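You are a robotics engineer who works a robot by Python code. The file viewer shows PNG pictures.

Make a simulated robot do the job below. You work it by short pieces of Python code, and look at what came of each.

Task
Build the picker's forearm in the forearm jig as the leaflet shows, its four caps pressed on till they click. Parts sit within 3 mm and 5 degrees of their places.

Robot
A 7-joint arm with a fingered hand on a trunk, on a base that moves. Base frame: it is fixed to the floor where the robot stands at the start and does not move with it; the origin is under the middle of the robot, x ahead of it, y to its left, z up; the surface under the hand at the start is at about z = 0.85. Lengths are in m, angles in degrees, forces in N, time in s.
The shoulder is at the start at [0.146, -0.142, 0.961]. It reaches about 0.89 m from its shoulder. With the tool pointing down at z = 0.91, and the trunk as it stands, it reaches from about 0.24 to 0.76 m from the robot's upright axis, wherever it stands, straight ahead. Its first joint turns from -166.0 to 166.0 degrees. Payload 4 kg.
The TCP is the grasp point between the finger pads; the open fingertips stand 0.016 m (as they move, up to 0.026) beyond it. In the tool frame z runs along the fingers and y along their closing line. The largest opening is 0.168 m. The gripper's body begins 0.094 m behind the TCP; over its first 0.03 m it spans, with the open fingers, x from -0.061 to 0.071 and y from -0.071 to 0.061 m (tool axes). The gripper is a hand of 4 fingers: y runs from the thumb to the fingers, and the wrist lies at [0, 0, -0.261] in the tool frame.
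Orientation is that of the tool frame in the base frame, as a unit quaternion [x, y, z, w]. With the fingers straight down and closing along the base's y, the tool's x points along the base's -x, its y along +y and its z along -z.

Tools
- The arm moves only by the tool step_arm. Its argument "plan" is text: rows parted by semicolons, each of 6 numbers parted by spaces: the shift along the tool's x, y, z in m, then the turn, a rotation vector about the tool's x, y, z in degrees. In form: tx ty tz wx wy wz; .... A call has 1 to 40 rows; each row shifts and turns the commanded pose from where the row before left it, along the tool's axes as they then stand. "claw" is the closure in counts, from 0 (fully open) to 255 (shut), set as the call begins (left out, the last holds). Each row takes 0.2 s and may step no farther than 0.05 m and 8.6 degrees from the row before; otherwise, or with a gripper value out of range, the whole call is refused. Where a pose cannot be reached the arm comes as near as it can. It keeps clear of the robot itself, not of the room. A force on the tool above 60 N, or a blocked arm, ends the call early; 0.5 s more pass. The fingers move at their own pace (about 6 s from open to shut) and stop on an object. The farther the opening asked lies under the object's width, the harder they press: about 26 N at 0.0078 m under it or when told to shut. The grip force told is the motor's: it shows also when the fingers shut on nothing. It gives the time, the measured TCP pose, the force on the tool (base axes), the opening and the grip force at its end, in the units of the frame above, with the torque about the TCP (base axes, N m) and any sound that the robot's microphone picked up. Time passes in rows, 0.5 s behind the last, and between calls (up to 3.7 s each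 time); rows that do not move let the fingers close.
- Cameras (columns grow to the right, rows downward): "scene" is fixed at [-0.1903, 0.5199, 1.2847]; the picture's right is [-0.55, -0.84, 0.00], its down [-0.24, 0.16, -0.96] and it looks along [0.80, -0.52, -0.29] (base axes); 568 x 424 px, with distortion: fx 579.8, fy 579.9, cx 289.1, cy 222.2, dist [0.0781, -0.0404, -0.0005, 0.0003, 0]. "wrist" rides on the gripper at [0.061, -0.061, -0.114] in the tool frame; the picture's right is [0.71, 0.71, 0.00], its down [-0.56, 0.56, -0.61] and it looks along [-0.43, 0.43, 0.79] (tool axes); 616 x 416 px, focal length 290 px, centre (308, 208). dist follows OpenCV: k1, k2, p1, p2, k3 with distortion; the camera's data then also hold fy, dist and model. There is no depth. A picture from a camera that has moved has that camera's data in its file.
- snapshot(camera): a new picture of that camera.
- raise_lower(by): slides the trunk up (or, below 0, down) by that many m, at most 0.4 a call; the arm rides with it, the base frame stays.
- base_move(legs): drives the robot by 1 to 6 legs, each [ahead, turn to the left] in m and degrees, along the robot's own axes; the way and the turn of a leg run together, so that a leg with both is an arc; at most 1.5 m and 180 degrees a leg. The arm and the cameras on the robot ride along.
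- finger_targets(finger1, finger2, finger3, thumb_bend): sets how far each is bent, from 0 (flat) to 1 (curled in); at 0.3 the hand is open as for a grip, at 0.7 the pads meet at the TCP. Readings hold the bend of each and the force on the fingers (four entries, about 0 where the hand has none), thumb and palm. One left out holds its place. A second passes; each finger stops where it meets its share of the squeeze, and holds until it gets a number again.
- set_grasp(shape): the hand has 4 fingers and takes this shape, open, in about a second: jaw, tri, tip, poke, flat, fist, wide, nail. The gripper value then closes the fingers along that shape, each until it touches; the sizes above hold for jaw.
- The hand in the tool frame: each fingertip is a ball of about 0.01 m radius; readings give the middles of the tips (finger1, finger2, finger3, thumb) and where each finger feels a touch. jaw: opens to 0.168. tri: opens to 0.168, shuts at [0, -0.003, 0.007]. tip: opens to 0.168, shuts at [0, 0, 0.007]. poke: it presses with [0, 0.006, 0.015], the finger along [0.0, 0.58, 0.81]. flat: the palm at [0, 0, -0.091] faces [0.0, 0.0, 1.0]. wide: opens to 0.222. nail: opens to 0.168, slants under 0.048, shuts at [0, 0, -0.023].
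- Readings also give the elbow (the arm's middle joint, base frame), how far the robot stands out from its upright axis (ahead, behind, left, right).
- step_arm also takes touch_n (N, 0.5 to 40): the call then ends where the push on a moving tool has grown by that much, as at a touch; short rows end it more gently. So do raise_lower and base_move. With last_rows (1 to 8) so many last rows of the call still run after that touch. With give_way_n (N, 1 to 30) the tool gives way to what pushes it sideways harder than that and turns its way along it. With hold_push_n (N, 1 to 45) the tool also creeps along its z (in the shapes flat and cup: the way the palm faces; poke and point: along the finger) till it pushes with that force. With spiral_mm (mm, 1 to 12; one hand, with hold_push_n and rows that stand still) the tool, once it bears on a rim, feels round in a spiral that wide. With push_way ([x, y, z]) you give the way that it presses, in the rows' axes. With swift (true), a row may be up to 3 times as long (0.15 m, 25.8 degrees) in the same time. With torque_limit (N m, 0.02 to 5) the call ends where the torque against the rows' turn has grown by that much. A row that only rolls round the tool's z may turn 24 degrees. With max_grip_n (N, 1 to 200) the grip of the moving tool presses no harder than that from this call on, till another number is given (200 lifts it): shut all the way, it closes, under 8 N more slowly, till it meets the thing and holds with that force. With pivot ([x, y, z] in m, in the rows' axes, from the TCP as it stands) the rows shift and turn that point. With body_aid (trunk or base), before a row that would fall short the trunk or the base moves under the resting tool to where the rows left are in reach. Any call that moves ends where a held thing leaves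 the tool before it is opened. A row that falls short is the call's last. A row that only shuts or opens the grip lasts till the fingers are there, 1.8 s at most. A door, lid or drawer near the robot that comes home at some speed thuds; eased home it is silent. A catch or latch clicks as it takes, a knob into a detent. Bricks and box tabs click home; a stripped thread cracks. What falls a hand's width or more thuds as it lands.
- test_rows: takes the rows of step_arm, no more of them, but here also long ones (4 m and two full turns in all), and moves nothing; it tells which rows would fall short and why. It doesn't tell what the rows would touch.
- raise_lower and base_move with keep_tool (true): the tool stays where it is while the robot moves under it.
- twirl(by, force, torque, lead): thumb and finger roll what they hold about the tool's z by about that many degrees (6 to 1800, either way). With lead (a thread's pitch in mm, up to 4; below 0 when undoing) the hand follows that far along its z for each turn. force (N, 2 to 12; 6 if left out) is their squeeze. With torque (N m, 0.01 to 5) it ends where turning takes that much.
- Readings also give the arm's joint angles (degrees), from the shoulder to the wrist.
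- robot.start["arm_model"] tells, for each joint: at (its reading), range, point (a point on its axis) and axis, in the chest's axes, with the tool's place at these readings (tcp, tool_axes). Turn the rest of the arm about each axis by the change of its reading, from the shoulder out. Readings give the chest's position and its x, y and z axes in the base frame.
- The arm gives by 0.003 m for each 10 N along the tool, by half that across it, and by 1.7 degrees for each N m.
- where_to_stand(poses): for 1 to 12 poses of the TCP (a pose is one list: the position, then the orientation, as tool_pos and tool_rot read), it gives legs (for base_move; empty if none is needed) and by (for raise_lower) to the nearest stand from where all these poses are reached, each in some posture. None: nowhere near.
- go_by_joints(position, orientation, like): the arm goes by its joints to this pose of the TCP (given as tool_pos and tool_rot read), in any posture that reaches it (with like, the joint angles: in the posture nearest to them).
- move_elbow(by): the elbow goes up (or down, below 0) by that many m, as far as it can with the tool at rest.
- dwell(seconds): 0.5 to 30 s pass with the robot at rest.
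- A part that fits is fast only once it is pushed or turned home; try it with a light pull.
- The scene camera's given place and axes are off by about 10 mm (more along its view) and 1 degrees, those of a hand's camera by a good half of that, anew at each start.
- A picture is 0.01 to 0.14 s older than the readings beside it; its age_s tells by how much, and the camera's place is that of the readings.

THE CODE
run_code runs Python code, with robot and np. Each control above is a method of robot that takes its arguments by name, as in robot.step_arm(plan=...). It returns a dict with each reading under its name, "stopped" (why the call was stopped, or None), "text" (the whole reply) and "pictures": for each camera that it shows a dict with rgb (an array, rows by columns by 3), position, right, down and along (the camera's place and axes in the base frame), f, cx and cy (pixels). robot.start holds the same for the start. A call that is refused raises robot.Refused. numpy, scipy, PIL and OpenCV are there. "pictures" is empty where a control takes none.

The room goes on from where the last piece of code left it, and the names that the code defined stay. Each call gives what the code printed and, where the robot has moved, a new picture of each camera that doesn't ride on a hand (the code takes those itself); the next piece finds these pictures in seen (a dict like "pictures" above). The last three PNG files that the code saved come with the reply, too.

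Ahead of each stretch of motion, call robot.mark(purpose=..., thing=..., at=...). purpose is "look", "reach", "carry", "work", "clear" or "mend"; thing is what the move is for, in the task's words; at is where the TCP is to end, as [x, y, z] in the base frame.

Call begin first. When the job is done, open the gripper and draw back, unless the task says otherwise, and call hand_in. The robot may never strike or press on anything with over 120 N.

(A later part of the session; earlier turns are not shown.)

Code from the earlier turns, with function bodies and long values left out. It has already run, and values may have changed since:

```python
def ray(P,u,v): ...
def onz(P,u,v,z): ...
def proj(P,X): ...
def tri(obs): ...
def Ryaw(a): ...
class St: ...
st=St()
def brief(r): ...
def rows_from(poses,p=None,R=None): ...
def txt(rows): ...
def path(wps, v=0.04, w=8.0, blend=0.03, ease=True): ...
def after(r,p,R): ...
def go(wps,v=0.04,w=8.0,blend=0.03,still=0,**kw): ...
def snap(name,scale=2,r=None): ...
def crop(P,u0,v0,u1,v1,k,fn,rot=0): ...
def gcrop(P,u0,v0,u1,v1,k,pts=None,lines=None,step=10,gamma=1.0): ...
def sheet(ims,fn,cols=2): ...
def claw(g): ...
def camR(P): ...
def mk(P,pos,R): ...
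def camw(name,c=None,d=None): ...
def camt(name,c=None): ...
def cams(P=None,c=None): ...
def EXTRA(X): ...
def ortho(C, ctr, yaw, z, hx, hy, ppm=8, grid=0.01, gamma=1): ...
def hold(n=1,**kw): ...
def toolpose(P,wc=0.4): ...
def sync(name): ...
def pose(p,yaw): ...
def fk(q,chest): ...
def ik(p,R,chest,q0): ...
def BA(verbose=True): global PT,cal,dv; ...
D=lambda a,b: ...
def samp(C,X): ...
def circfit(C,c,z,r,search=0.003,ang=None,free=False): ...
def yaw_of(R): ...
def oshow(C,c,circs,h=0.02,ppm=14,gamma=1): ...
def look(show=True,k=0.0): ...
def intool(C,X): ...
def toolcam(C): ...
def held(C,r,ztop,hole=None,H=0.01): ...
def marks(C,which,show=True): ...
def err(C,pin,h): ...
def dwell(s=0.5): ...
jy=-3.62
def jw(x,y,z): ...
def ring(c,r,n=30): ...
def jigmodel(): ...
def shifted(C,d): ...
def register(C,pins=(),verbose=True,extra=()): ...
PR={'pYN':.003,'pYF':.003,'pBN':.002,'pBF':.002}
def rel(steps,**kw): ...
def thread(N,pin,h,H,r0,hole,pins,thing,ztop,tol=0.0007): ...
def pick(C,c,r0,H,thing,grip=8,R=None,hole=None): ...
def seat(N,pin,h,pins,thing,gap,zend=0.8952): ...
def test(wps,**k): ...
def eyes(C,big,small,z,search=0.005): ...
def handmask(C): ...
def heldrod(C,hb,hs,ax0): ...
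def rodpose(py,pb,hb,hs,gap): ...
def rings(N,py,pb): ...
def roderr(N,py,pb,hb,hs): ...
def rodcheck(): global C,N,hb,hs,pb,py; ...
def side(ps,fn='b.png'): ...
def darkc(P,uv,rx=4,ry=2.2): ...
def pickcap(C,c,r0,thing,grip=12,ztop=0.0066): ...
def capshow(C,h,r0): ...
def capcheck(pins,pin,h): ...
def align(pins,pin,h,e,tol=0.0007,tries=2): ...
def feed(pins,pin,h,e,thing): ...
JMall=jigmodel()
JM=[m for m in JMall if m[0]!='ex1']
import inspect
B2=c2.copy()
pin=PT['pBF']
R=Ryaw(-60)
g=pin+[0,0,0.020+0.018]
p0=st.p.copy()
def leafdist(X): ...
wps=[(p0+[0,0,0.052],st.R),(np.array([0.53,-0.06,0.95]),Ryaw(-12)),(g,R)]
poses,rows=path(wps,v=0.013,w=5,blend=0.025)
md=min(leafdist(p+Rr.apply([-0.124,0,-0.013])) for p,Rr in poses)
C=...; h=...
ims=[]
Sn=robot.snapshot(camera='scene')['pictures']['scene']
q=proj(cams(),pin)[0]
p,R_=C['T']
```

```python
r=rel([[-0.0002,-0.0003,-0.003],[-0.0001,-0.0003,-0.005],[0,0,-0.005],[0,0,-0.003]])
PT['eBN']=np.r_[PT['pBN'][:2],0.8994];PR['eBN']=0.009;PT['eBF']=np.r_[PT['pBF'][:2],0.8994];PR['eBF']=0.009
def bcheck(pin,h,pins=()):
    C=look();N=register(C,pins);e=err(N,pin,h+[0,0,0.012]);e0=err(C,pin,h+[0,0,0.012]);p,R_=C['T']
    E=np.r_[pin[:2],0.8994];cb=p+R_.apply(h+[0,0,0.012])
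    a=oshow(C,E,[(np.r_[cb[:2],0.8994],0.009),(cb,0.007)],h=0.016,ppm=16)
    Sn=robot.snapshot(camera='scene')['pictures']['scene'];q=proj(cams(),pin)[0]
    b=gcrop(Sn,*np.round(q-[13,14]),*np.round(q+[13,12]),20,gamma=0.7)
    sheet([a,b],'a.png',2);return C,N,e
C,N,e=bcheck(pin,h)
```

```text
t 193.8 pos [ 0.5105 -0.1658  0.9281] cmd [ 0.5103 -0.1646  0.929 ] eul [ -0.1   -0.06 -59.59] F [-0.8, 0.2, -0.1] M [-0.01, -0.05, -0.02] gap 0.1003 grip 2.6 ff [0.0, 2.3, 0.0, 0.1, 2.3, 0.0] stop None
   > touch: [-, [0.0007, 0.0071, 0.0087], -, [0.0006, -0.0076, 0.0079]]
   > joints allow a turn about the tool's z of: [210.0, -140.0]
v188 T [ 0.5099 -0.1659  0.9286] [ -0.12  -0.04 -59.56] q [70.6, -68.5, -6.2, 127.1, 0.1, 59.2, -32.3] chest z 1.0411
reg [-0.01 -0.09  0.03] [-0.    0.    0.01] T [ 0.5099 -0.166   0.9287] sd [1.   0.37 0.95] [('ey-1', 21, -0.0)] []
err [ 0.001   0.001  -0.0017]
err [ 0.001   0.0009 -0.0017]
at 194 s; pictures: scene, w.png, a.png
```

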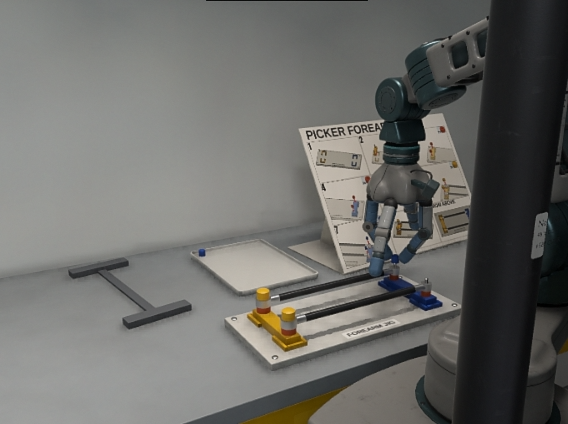

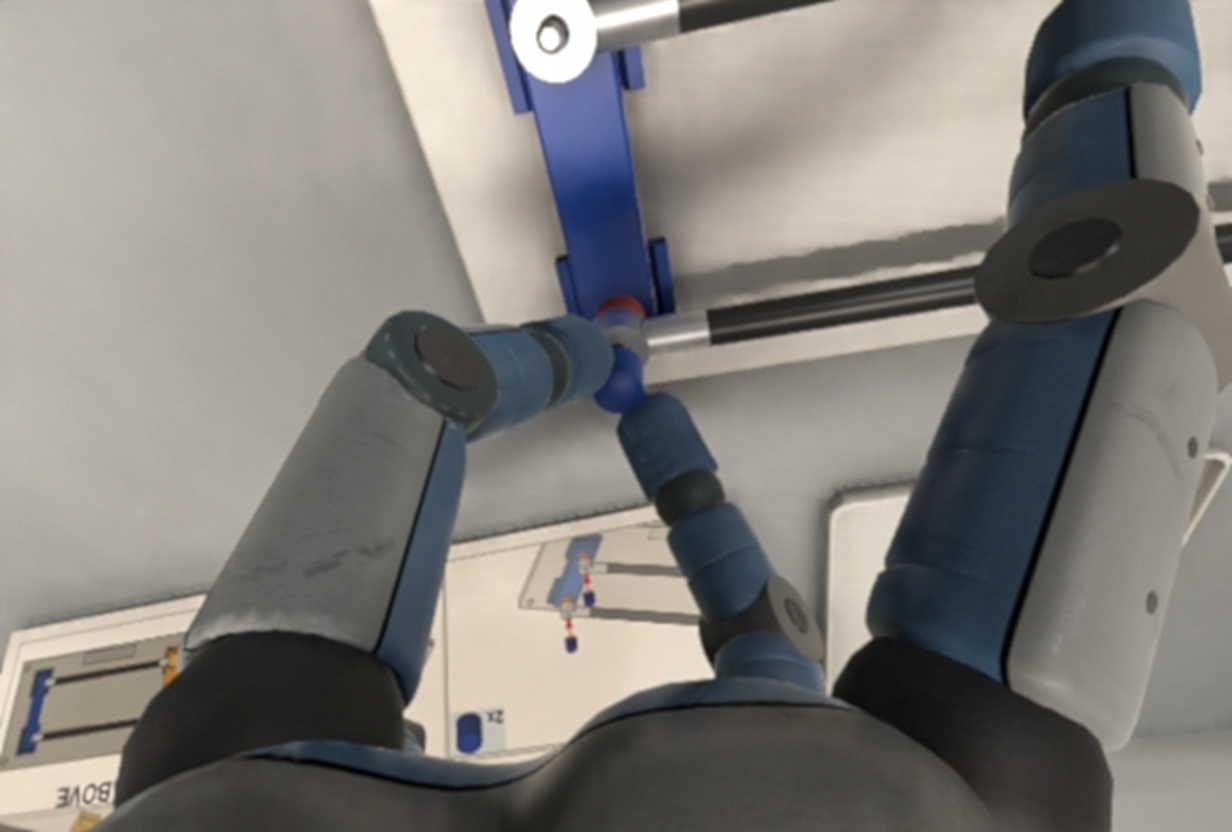

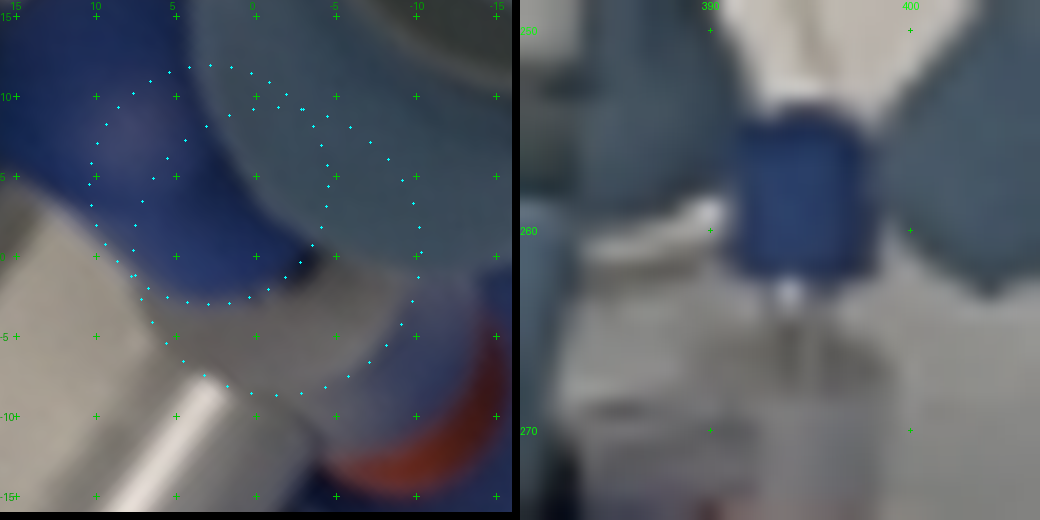

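```python
JM[:]=JMall
N=register(C,['pBN','eBN']);e=err(N,pin,h+[0,0,0.012])
N=register(C,['pBN','eBN','eBF']);e=err(N,pin,h+[0,0,0.012])
JM[:]=JMall[1:]
N=register(C,['pBN','eBN']);e=err(N,pin,h+[0,0,0.012])
print(circfit(C,PT['eBF'],0.8994,0.009),circfit(C,PT['eBN'],0.8994,0.009,free=True),circfit(C,PT['pBN'],0.907,0.0021,free=True))
```

```text
reg [0.88 0.39 1.18] [-0.03  0.   -0.01] T [ 0.5108 -0.1655  0.9298] sd [0.15 0.17 0.37] [('ex1', 17, -0.05), ('ey-1', 21, 0.15)] [('pBN', 54, [0.24, -0.51]), ('eBN', 56, [0.08, 0.53])]
err [ 0.0001  0.0005 -0.0029]
reg [0.84 0.45 1.07] [-0.03 -0.    0.01] T [ 0.5107 -0.1655  0.9297] sd [0.14 0.15 0.35] [('ex1', 17, 0.07), ('ey-1', 21, 0.24)] [('pBN', 54, [0.17, -0.36]), ('eBN', 56, [0.01, 0.67]), ('eBF', 50, [0.48, -1.39])]
err [ 0.0002  0.0005 -0.0027]
reg [0.88 0.42 1.35] [-0.02  0.   -0.01] T [ 0.5108 -0.1655  0.93  ] sd [0.15 0.19 0.72] [('ey-1', 21, 0.15)] [('pBN', 54, [0.21, -0.53]), ('eBN', 56, [0.05, 0.51])]
err [ 0.0001  0.0005 -0.003 ]
(array([ 0.51  , -0.1648,  0.8994]), np.float64(0.009001670595114732), 48) (array([ 0.4297, -0.159 ,  0.8994]), np.float64(0.009250952416655496), 56) (array([ 0.43  , -0.1592,  0.907 ]), np.float64(0.001953740430687384), 54)
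at 194 s; pictures: none, as the robot has not moved
```

```python
robot.mark(purpose='work',thing='blue cap on the far blue pin',at=[pin[0],pin[1],0.918])
r=rel([[0,0,-0.0014]]*7,touch_n=2.5);print(r['fingertips'],r.get('heard'))
JM[:]=JMall
C,N,e=bcheck(pin,h,['pBN','eBN']);h2,_=held(C,0.007,0.008,H=0.012)
```

```text
t 196.2 pos [ 0.5116 -0.1641  0.9208] cmd [ 0.5116 -0.1641  0.9208] eul [ -0.1   -0.06 -59.59] F [-0.2, 0.1, 0.4] M [0.0, 0.0, 0.01] gap 0.1003 grip 2.9 ff [0.0, 2.6, 0.0, 0.1, 3.0, 0.0] stop stopped in row 7: the force on the tool changed by as much as was asked; the commanded pose now lies on the row's line, as far along as the tool got
   > touch: [-, [0.0009, 0.0067, 0.0074], -, [0.0009, -0.0068, 0.0095]]
   > joints allow a turn about the tool's z of: [240.0, -140.0]
   > stopped in row 7: the force on the tool changed by as much as was asked; the commanded pose now lies on the row's line, as far along as the tool got
[[0.1137, -0.0001, -0.006], [0.0001, 0.0149, 0.0083], [-0.1241, 0.0004, -0.0129], [0.0003, -0.0149, 0.0087]] None
v189 T [ 0.5115 -0.1639  0.9207] [ -0.16  -0.07 -59.56] q [70.3, -68.4, -5.3, 128.0, 0.2, 57.5, -32.2] chest z 1.0411
reg [ 0.08 -0.56  1.5 ] [-0.   -0.01  0.  ] T [ 0.5115 -0.1645  0.9222] sd [0.16 0.17 0.37] [('ex1', 15, 0.0), ('ey-1', 20, 0.0)] [('pBN', 46, [0.09, -0.68]), ('eBN', 52, [-0.08, 0.57])]
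err [-0.0006 -0.0005  0.0048]
err [-0.0005 -0.0011  0.0063]
held outer [-0.0008  0.0003 -0.008 ] r 0.0068 n 35
at 196 s; pictures: scene, w.png, a.png
```

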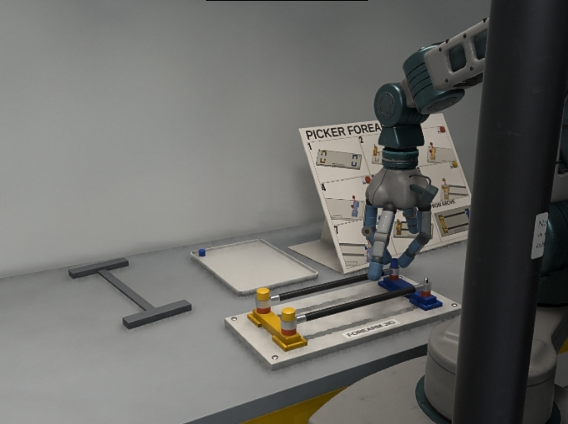

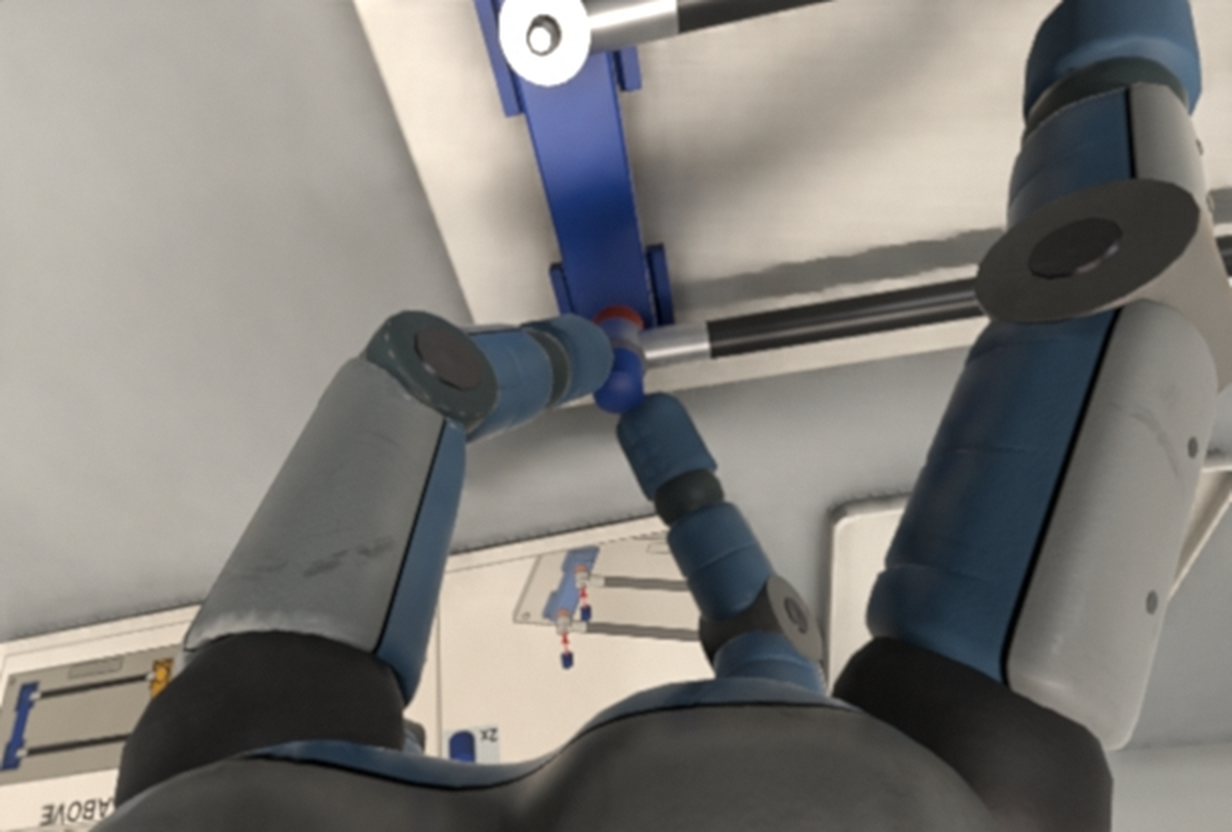

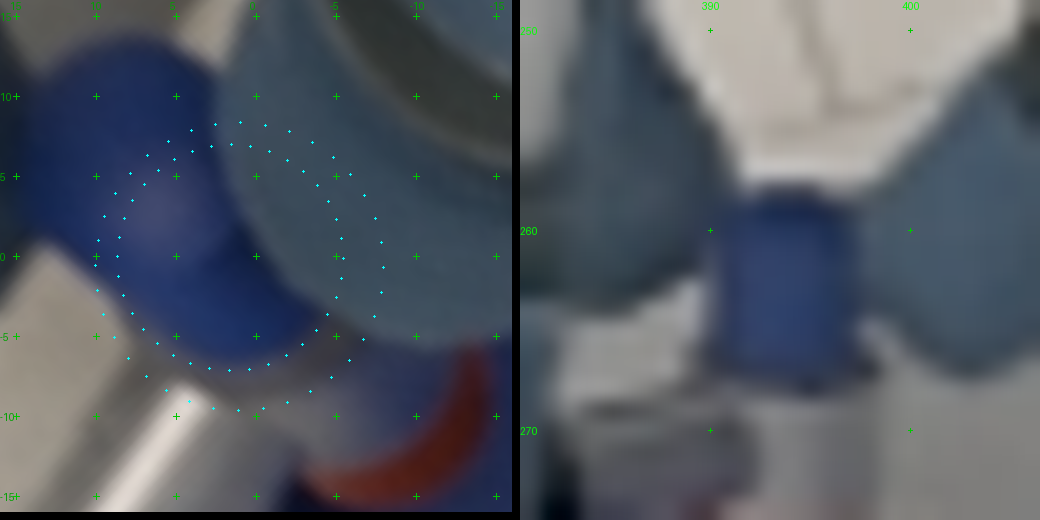

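```python
r=robot.finger_targets(finger2=0.78,thumb_bend=0.78);st.last=r;brief(r);print(r['fingertips'],r['bend'],r.get('heard'))
ff=r['finger forces']
if min(ff[1],ff[4])>3.5 and not r.get('heard'):
    r=rel([[-0.0002,-0.0003,-0.001]]+[[0,0,-0.001]]*4,touch_n=14);print(r['fingertips'],r.get('heard'))
C,N,e=bcheck(pin,h,['pBN','eBN']);h2,_=held(C,0.007,0.008,H=0.012)
```

```text
t 197.1 pos [ 0.5097 -0.1634  0.9215] cmd [ 0.5116 -0.1641  0.9208] eul [ -0.36  -0.07 -59.75] F [-2.2, -1.3, 0.8] M [-0.01, 0.05, -0.01] gap 0.1001 grip 7.3 ff [0.1, 6.1, 0.0, 0.1, 8.8, 0.1] stop None
   > mean force: [-1.94, -0.83, 0.89]
   > touch: [-, [0.0009, 0.0098, 0.0081], -, [0.0024, -0.0056, 0.0079]]
[[0.1137, -0.0001, -0.006], [0.0, 0.0158, 0.0079], [-0.1241, 0.0004, -0.0129], [-0.0007, -0.0121, 0.0068]] [0.14, 0.67, 0.05, 0.69] None
t 198.4 pos [ 0.5119 -0.1651  0.9192] cmd [ 0.5114 -0.1644  0.9158] eul [ -0.16   0.04 -59.59] F [-3.8, -1.4, 7.6] M [-0.01, 0.04, 0.02] gap 0.1001 grip 8.9 ff [0.1, 6.8, 0.0, 0.1, 11.3, 0.1] stop None
   > touch: [-, [0.0008, 0.0083, 0.0066], -, [0.0011, -0.0056, 0.0077]]
   > joints allow a turn about the tool's z of: [240.0, -140.0]
[[0.1137, -0.0001, -0.006], [0.0008, 0.0148, 0.0073], [-0.1241, 0.0004, -0.0129], [0.0001, -0.0114, 0.0084]] None
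v190 T [ 0.5116 -0.1646  0.9185] [ -0.12  -0.04 -59.53] q [70.3, -68.3, -5.0, 128.2, 0.2, 57.0, -32.3] chest z 1.0412
reg [-0.71 -1.    1.44] [ 0.04 -0.04  0.  ] T [ 0.5109 -0.1656  0.9199] sd [0.15 0.17 0.36] [('ex1', 15, 0.07), ('ey-1', 20, -0.19)] [('pBN', 53, [-0.03, -0.75]), ('eBN', 56, [-0.42, 0.46])]
err [-0.      0.0006  0.007 ]
err [-0.0007 -0.0004  0.0085]
held outer [-0.0007  0.0025 -0.008 ] r 0.0069 n 37
at 198 s; pictures: scene, w.png, a.png
```

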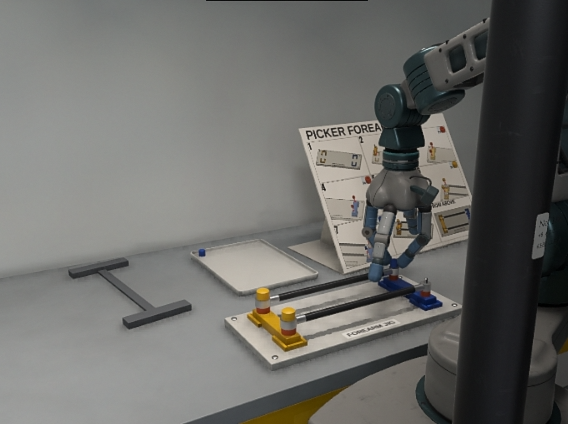

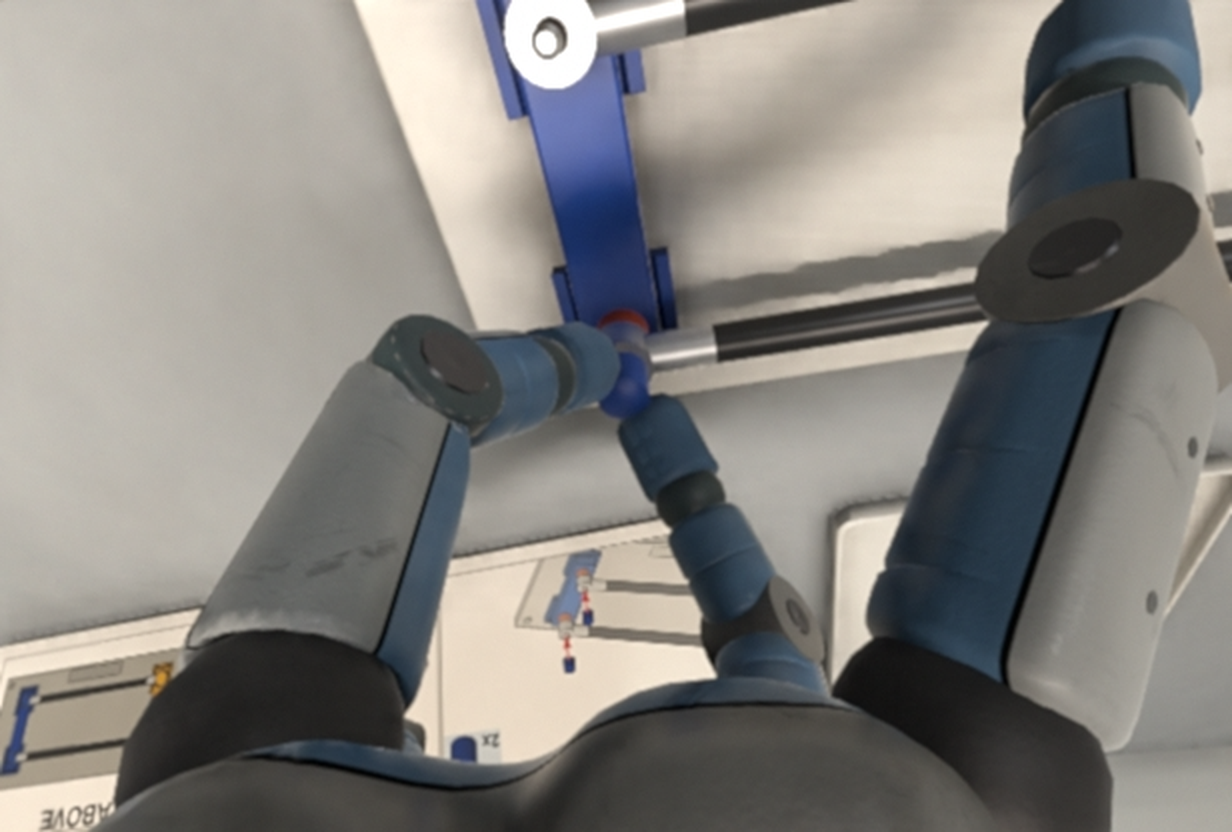

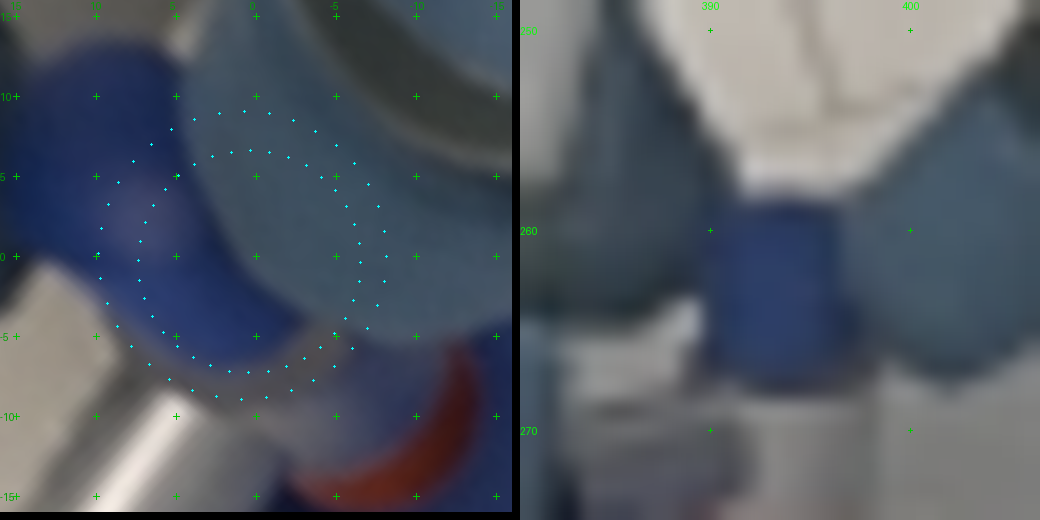

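```python
r=rel([[-0.0007,-0.0005,0],[-0.0006,-0.0004,-0.0005],[0,0,-0.001],[0,0,-0.001]],touch_n=9);print(r['fingertips'],r.get('heard'))
C,N,e=bcheck(pin,h,['pBN','eBN']);h2,_=held(C,0.007,0.008,H=0.012)
```

```text
t 199.5 pos [ 0.5105 -0.1652  0.9179] cmd [ 0.5101 -0.1653  0.9133] eul [  0.     0.   -59.75] F [-0.7, -0.9, 10.8] M [0.01, -0.03, 0.02] gap 0.0999 grip 9.8 ff [0.1, 9.4, 0.1, 0.0, 10.1, 0.0] stop None
   > touch: [-, [0.0008, 0.0085, 0.0077], -, [0.001, -0.0049, 0.0066]]
   > joints allow a turn about the tool's z of: [240.0, -140.0]
   > heard: snap
[[0.1137, -0.0001, -0.006], [0.0003, 0.0159, 0.0084], [-0.1241, 0.0004, -0.0129], [-0.0001, -0.0109, 0.007]] snap
v191 T [ 0.51   -0.1651  0.917 ] [  0.05  -0.08 -59.64] q [70.6, -68.4, -5.3, 128.8, 0.1, 56.5, -32.4] chest z 1.0412
reg [-0.49 -1.13  1.11] [ 0.03 -0.03  0.02] T [ 0.5095 -0.1663  0.9181] sd [0.15 0.17 0.35] [('ex1', 15, 0.18), ('ey-1', 20, -0.19)] [('pBN', 57, [-0.03, -0.7]), ('eBN', 57, [-0.44, 0.47])]
err [0.0013 0.0012 0.0088]
err [0.0009 0.0001 0.0099]
held outer [-0.0001  0.0038 -0.008 ] r 0.0070 n 33
at 199 s; pictures: scene, w.png, a.png
```

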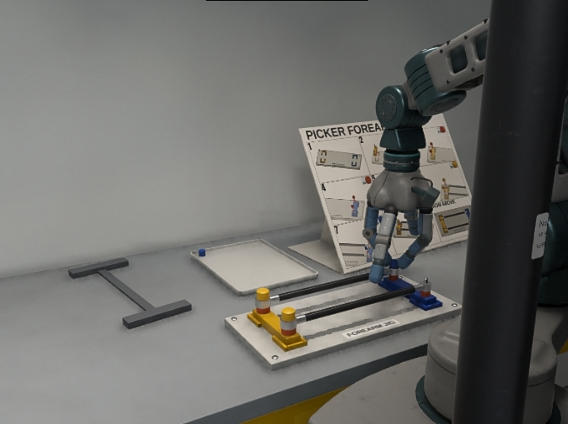

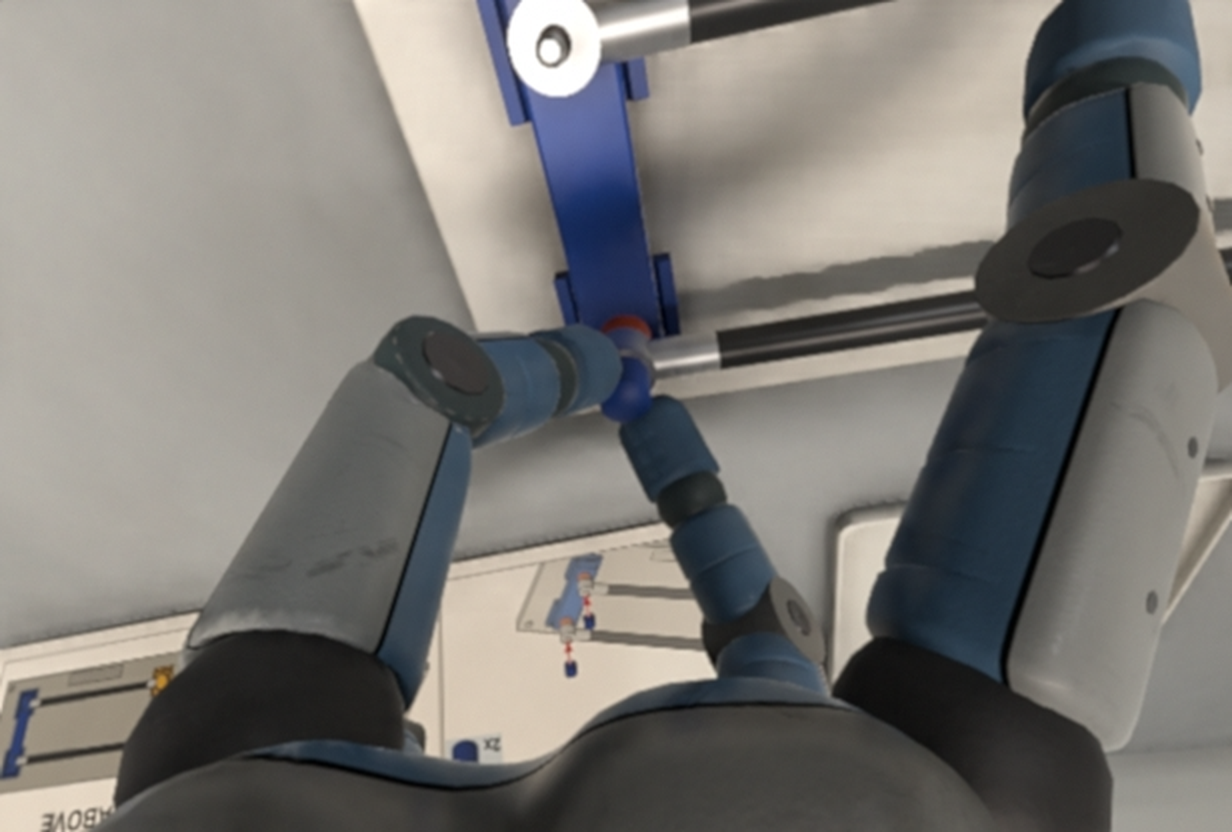

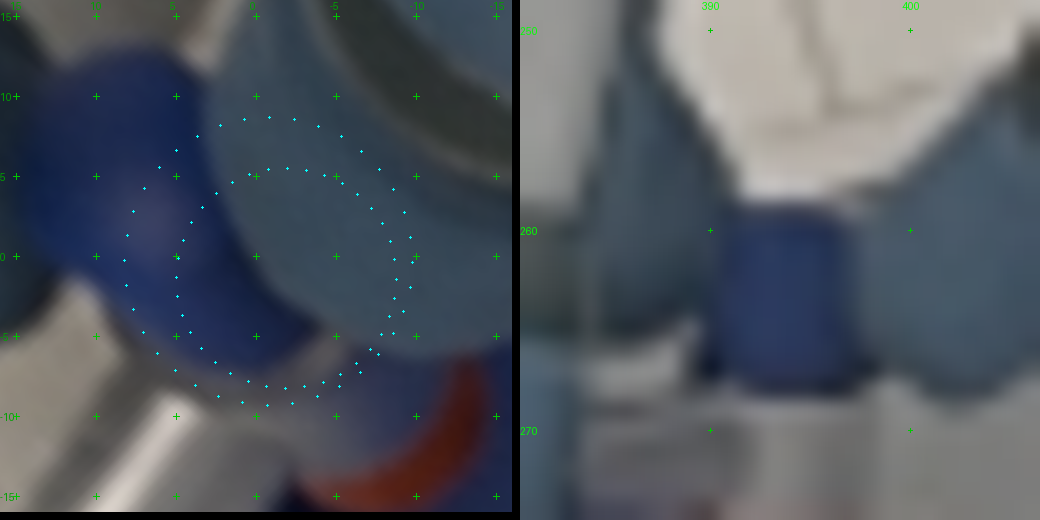

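```python
robot.mark(purpose='work',thing='light pull on the far blue cap',at=[pin[0],pin[1],0.9205])
r=rel([[0,0,0.002],[0,0,0.002],[0,0,0.002],[0,0,0.0013],[0,0,0],[0,0,0]]);print(r['fingertips'],r.get('heard'))
C,N,e=bcheck(pin,h,['pBN','eBN']);h2,_=held(C,0.007,0.008,H=0.012)
```

```text
t 200.7 pos [ 0.51   -0.1659  0.9191] cmd [ 0.5101 -0.1653  0.9206] eul [ -0.06   0.1  -59.75] F [-1.3, 0.7, -0.6] M [0.0, -0.03, 0.0] gap 0.0998 grip 6.4 ff [0.0, 6.4, 0.1, 0.0, 7.2, 0.0] stop None
   > mean force: [-0.54, 0.1, -0.85]
   > touch: [-, [0.0008, 0.0086, 0.0084], -, [0.0016, -0.0049, 0.0076]]
   > joints allow a turn about the tool's z of: [240.0, -140.0]
[[0.1137, -0.0001, -0.006], [0.0003, 0.0159, 0.0084], [-0.1241, 0.0004, -0.0129], [0.0005, -0.0124, 0.0083]] None
v192 T [ 0.5092 -0.1653  0.9194] [ -0.09  -0.05 -59.61] q [70.4, -68.3, -5.6, 128.5, 0.1, 57.2, -32.4] chest z 1.0411
reg [ 0.3  -0.9   0.71] [ 0.07 -0.05  0.01] T [ 0.5095 -0.1662  0.9201] sd [0.13 0.17 0.34] [('ex1', 15, 0.17), ('ey-1', 20, -0.33)] [('pBN', 53, [-0.45, -0.48]), ('eBN', 55, [-0.18, 0.39])]
err [0.0014 0.0011 0.0068]
err [0.0017 0.0003 0.0075]
held outer [-0.0012  0.0029 -0.008 ] r 0.0069 n 35
at 201 s; pictures: scene, w.png, a.png
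```

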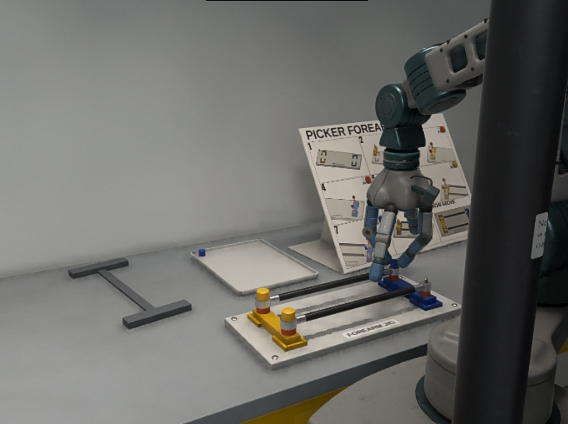

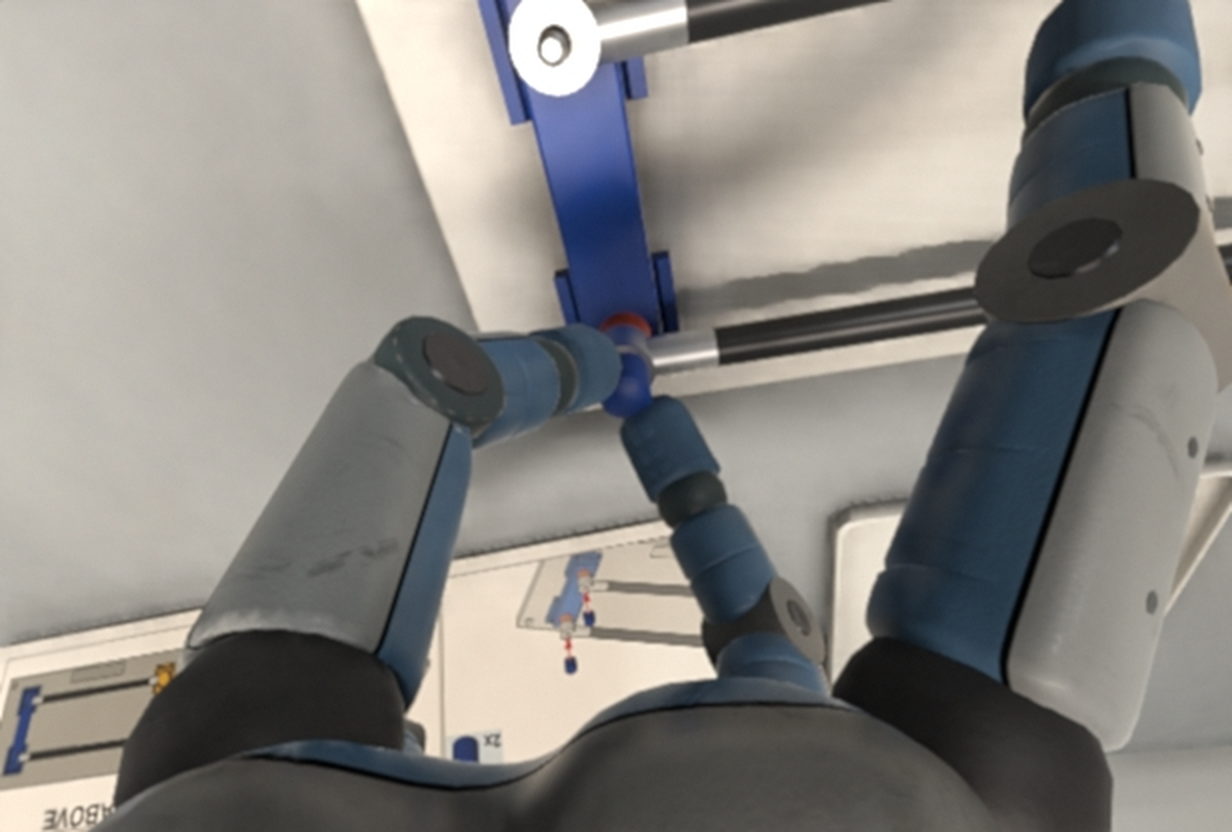

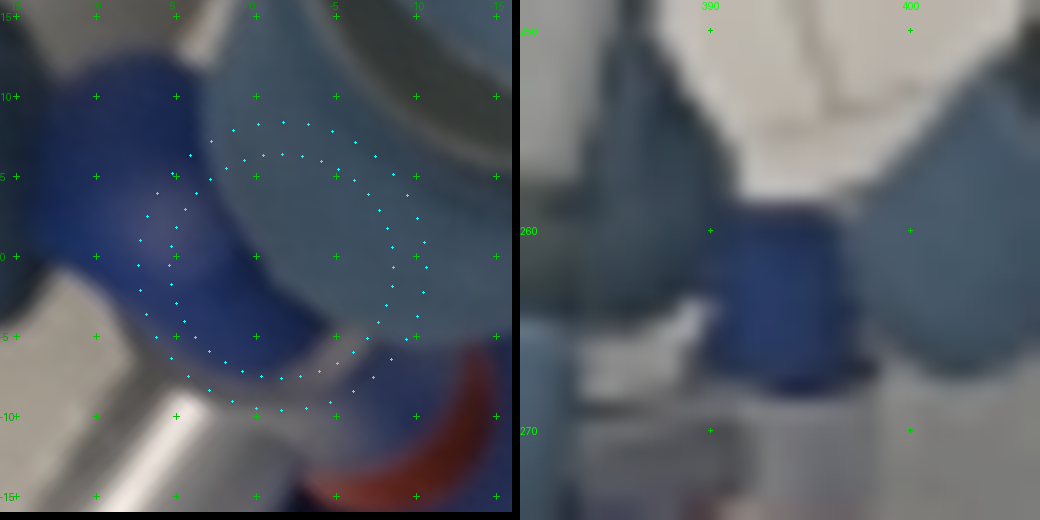

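```python
robot.mark(purpose='clear',thing='far blue cap',at=[0.511,-0.164,0.95])
r=robot.finger_targets(finger2=0.62,thumb_bend=0.63);st.last=r;brief(r);print(r['fingertips'],r['bend'])
ff=r['finger forces']
if max(ff)<0.5:
    r=go([(st.p+[0.001,0.001,0.03],st.R)],v=0.01)
C=look()
V=camw('v180')
for uv in ((0,259),(80,300),(215,345),(280,372)): print(onz(V,uv,0.85))
for yw in (-70,-60):
    R=Ryaw(yw)
    wps=[(np.array([0.56,-0.02,0.96]),R),(np.array([0.80,0.042,0.945]),R),(np.array([B2[0],B2[1],0.905]),R),(np.array([B2[0],B2[1],0.872]),R)]
    test(wps,v=0.02)
```

```text
t 202.0 pos [ 0.5102 -0.1659  0.9194] cmd [ 0.5101 -0.1653  0.9206] eul [ -0.06   0.1  -59.75] F [-0.3, -0.7, -0.3] M [-0.01, 0.01, 0.0] gap 0.1015 grip 0.0 ff [0.0, 0.1, 0.1, 0.0, 0.1, 0.0] stop None
   > mean force: [0.08, 0.0, -0.15]
[[0.1137, -0.0001, -0.006], [0.0002, 0.0246, 0.0062], [-0.1241, 0.0004, -0.0129], [-0.0002, -0.025, 0.0077]] [0.14, 0.62, 0.05, 0.63]
t 203.1 pos [ 0.5106 -0.1649  0.9507] cmd [ 0.5111 -0.1643  0.9506] eul [ -0.06   0.1  -59.75] F [-0.3, -0.5, 0.1] M [-0.02, 0.0, 0.0] gap 0.1015 grip 0.1 ff [0.1, 0.1, 0.0, 0.1, 0.1, 0.0] stop None
   > joints allow a turn about the tool's z of: [240.0, -140.0]
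v193 T [ 0.5113 -0.1646  0.9509] [ -0.02   0.04 -59.66] q [69.7, -67.6, -8.4, 124.7, 0.2, 63.8, -32.4] chest z 1.0411
Traceback (most recent call last):
  File "code97", line 8, in <module>
    for uv in ((0,259),(80,300),(215,345),(280,372)): print(onz(V,uv,0.85))
                                                            ~~~^^^^^^^^^^^
TypeError: onz() missing 1 required positional argument: 'z'
at 203 s; pictures: scene, w.png
```

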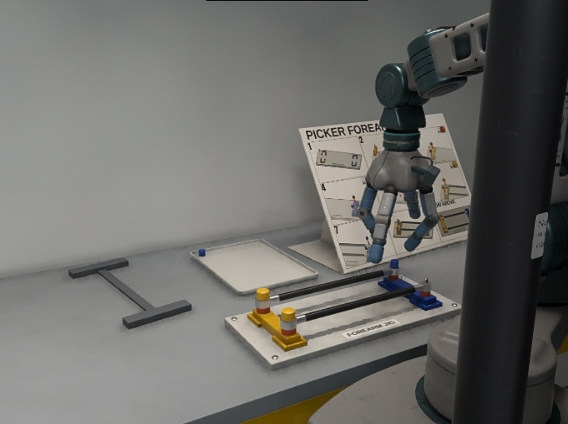

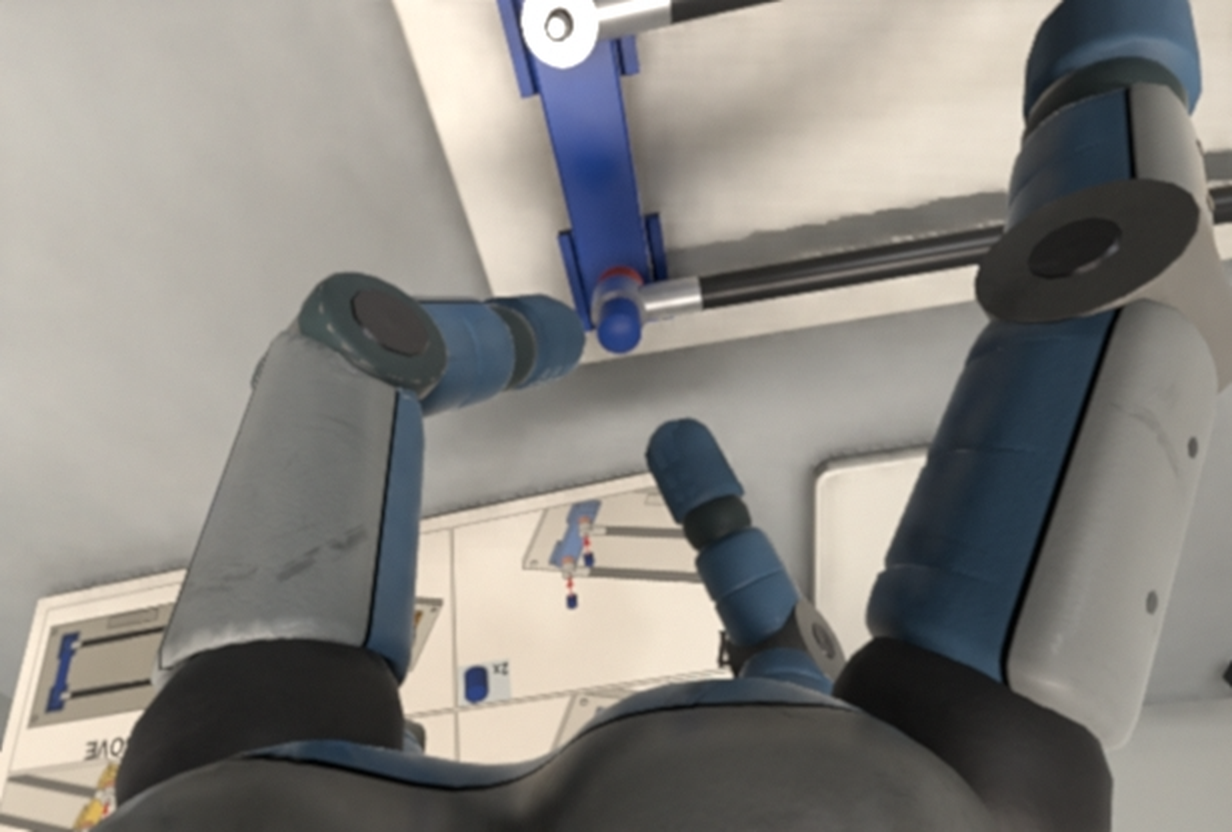

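```python
for uv in ((0,259),(80,300),(215,345),(280,372)): print(onz(V,*uv,0.85))
print(circfit(C,PT['pBF'],0.9114,0.007,free=True))
for yw in (-68,):
    R=Ryaw(yw)
    for zz in (0.905,0.895):
        wps=[(np.array([0.56,0.0,0.955]),R),(np.array([0.78,0.04,0.935]),R),(np.array([B2[0]-0.002,B2[1],zz]),R),(np.array([B2[0],B2[1],0.872]),R)]
        test(wps,v=0.02)
poses,rows=path(wps,v=0.02)
print(min(leafdist(p+Rr.apply([-0.124,0,-0.013])) for p,Rr in poses))
```

```text
[ 0.945  -0.1895  0.85  ]
[ 0.9649 -0.1108  0.85  ]
[0.9535 0.0543 0.85  ]
[0.9601 0.1701 0.85  ]
(array([ 0.511 , -0.1632,  0.9114]), np.float64(0.006818769784216763), 48)
27 every row is in reach
fingertips at the last pose, as now bent (base frame): [[0.825, 0.15, 0.875], [0.893, 0.054, 0.863], [0.915, -0.071, 0.883], [0.846, 0.035, 0.863]]
26 every row is in reach
fingertips at the last pose, as now bent (base frame): [[0.825, 0.149, 0.875], [0.893, 0.054, 0.863], [0.915, -0.071, 0.883], [0.846, 0.035, 0.864]]
0.038959249858324094
at 203 s; pictures: scene
```

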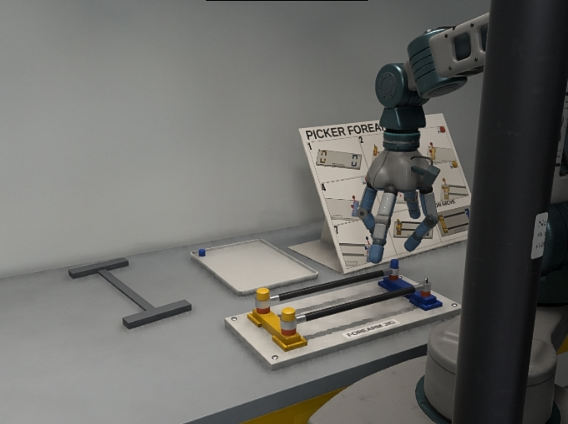

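```python
R=Ryaw(-68)
PT['cBF']=np.array([0.5108,-0.1637,0.9114]);PR['cBF']=0.007
wps=[(np.array([0.56,0.01,0.955]),R),(np.array([0.78,0.04,0.935]),R),(np.array([B2[0]-0.003,B2[1]-0.001,0.900]),R)]
if test(wps,v=0.02,blend=0.05):
    robot.mark(purpose='reach',thing='last blue cap',at=[B2[0],B2[1],0.878])
    r=go(wps,v=0.02,blend=0.05,claw=claw(0.026),max_grip_n=8);print(r['fingertips'],r['bend'],r['shape'])
    C=look()
    c,rr,n=circfit(C,B2,0.865,0.007,free=True,search=0.004);print(c,rr,n)
    a=ortho(C,c,jy,0.860,0.03,0.03,10,0.005)
    b=oshow(C,c,[(c,0.007),(c-[0,0,0.012],0.007)],h=0.03,ppm=10)
    sheet([a,b],'a.png',2)
```

```text
25 every row is in reach
fingertips at the last pose, as now bent (base frame): [[0.822, 0.148, 0.903], [0.89, 0.053, 0.891], [0.912, -0.072, 0.911], [0.843, 0.034, 0.891]]
t 208.5 pos [0.865  0.0424 0.8986] cmd [0.8662 0.0418 0.9   ] eul [ -0.22   0.13 -67.57] F [0.1, 0.1, -0.3] M [0.02, 0.01, 0.0] gap 0.0262 grip 0.0 ff [0.1, 0.1, 0.0, 0.0, 0.1, 0.0] stop None
   > joints allow a turn about the tool's z of: [190.0, -190.0]
[[0.1243, -0.0003, -0.013], [0.0, 0.0223, 0.0061], [-0.1241, 0.0004, -0.0129], [-0.0002, -0.0214, 0.0074]] [0.05, 0.64, 0.04, 0.64] tip
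v194 T [0.8661 0.0422 0.898 ] [ -0.17   0.06 -67.55] q [13.1, -21.4, 56.5, 40.1, -0.3, 83.6, -13.6] chest z 1.0411
[0.8676 0.0419 0.865 ] 0.006897777021454423 49
at 209 s; pictures: scene, w.png, a.png
```

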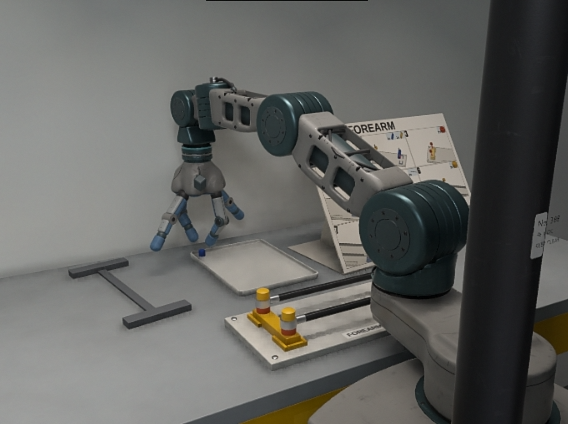

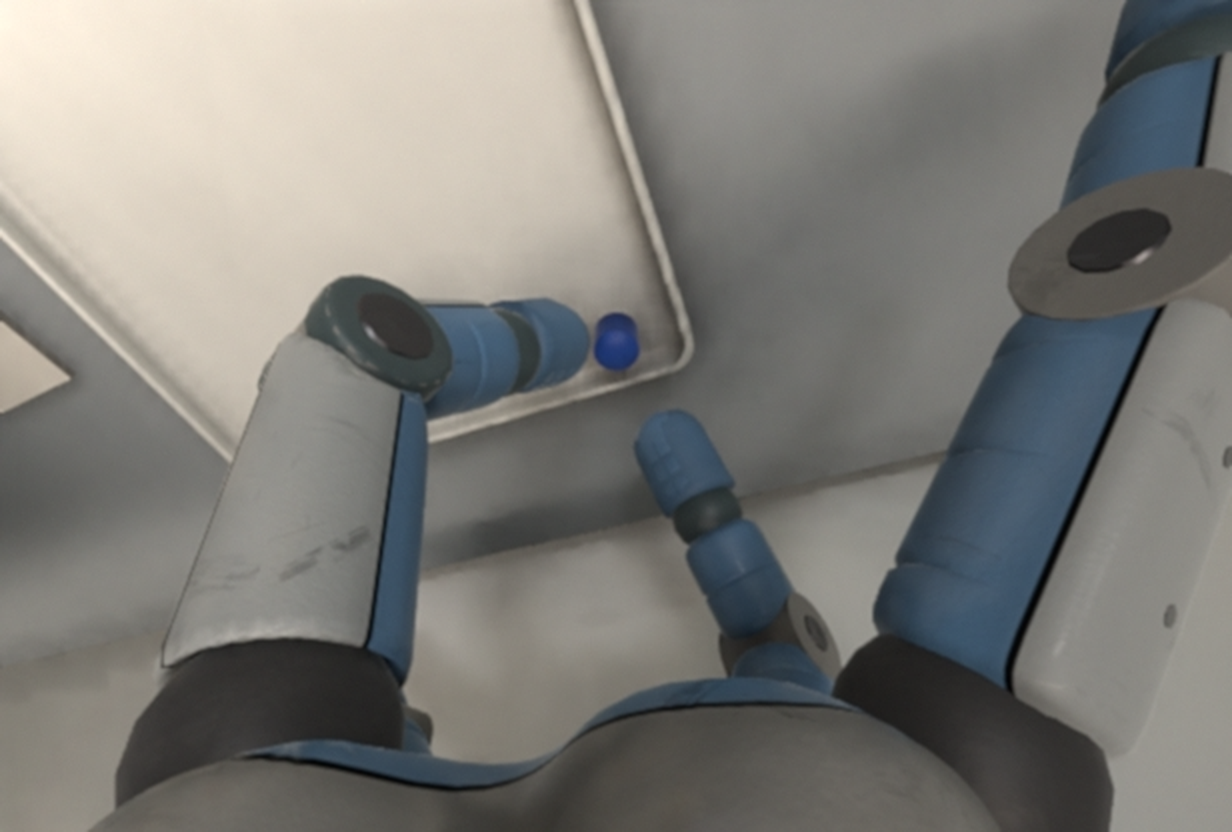

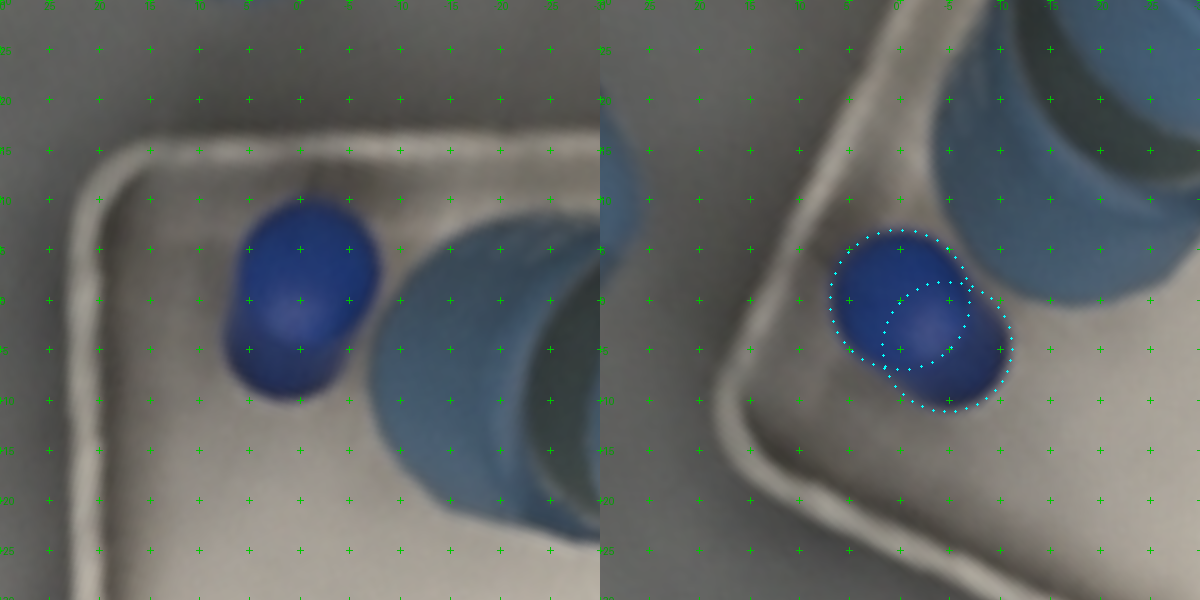

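```python
dz=0.8765-C['T'][0][2];print(dz)
g=st.p+[0.0,-0.0006,dz]
r=go([(g+[0,0,0.007],st.R),(g,st.R)],v=0.004,blend=0.003,touch_n=1.5);print(r['fingertips'])
def b2look(c):
    C=look();c,rr,n=circfit(C,c,0.865,0.007,free=True,search=0.004);t=intool(C,c);print(c,rr,n,'tool',t)
    a=ortho(C,c,jy,0.860,0.03,0.03,9,0.005)
    b=oshow(C,c,[(c,0.007),(c-[0,0,0.012],0.007)],h=0.03,ppm=9)
    Sn=robot.snapshot(camera='scene')['pictures']['scene'];q=proj(cams(),c)[0]
    d=gcrop(Sn,*np.round(q-[19,19]),*np.round(q+[19,19]),14,gamma=0.7)
    sheet([a,b,d],'a.png',3);return C,c,t
C,c,t=b2look(c)
```

```text
-0.02152593230952582
t 210.6 pos [0.8655 0.041  0.876 ] cmd [0.8655 0.041  0.876 ] eul [ -0.1   -0.06 -67.57] F [-0.2, -0.1, 0.4] M [0.03, 0.01, -0.02] gap 0.026 grip 0.1 ff [0.0, 1.2, 0.0, 0.0, 0.0, 0.0] stop stopped in row 6: the force on the tool changed by as much as was asked; the commanded pose now lies on the row's line, as far along as the tool got
   > touch: [-, [0.0005, 0.0197, 0.0145], -, -]
   > joints allow a turn about the tool's z of: [190.0, -200.0]
   > stopped in row 6: the force on the tool changed by as much as was asked; the commanded pose now lies on the row's line, as far along as the tool got
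[[0.1243, -0.0003, -0.013], [-0.0004, 0.0228, 0.007], [-0.1241, 0.0004, -0.0129], [-0.0002, -0.0214, 0.0074]]
v195 T [0.8655 0.0416 0.8766] [ -0.04  -0.06 -67.48] q [14.6, -23.4, 56.8, 43.6, 0.1, 79.6, -13.6] chest z 1.0411
[0.8672 0.0427 0.865 ] 0.0068605599086499665 53 tool [0.0004 0.002  0.0116]
at 211 s; pictures: scene, w.png, a.png
```

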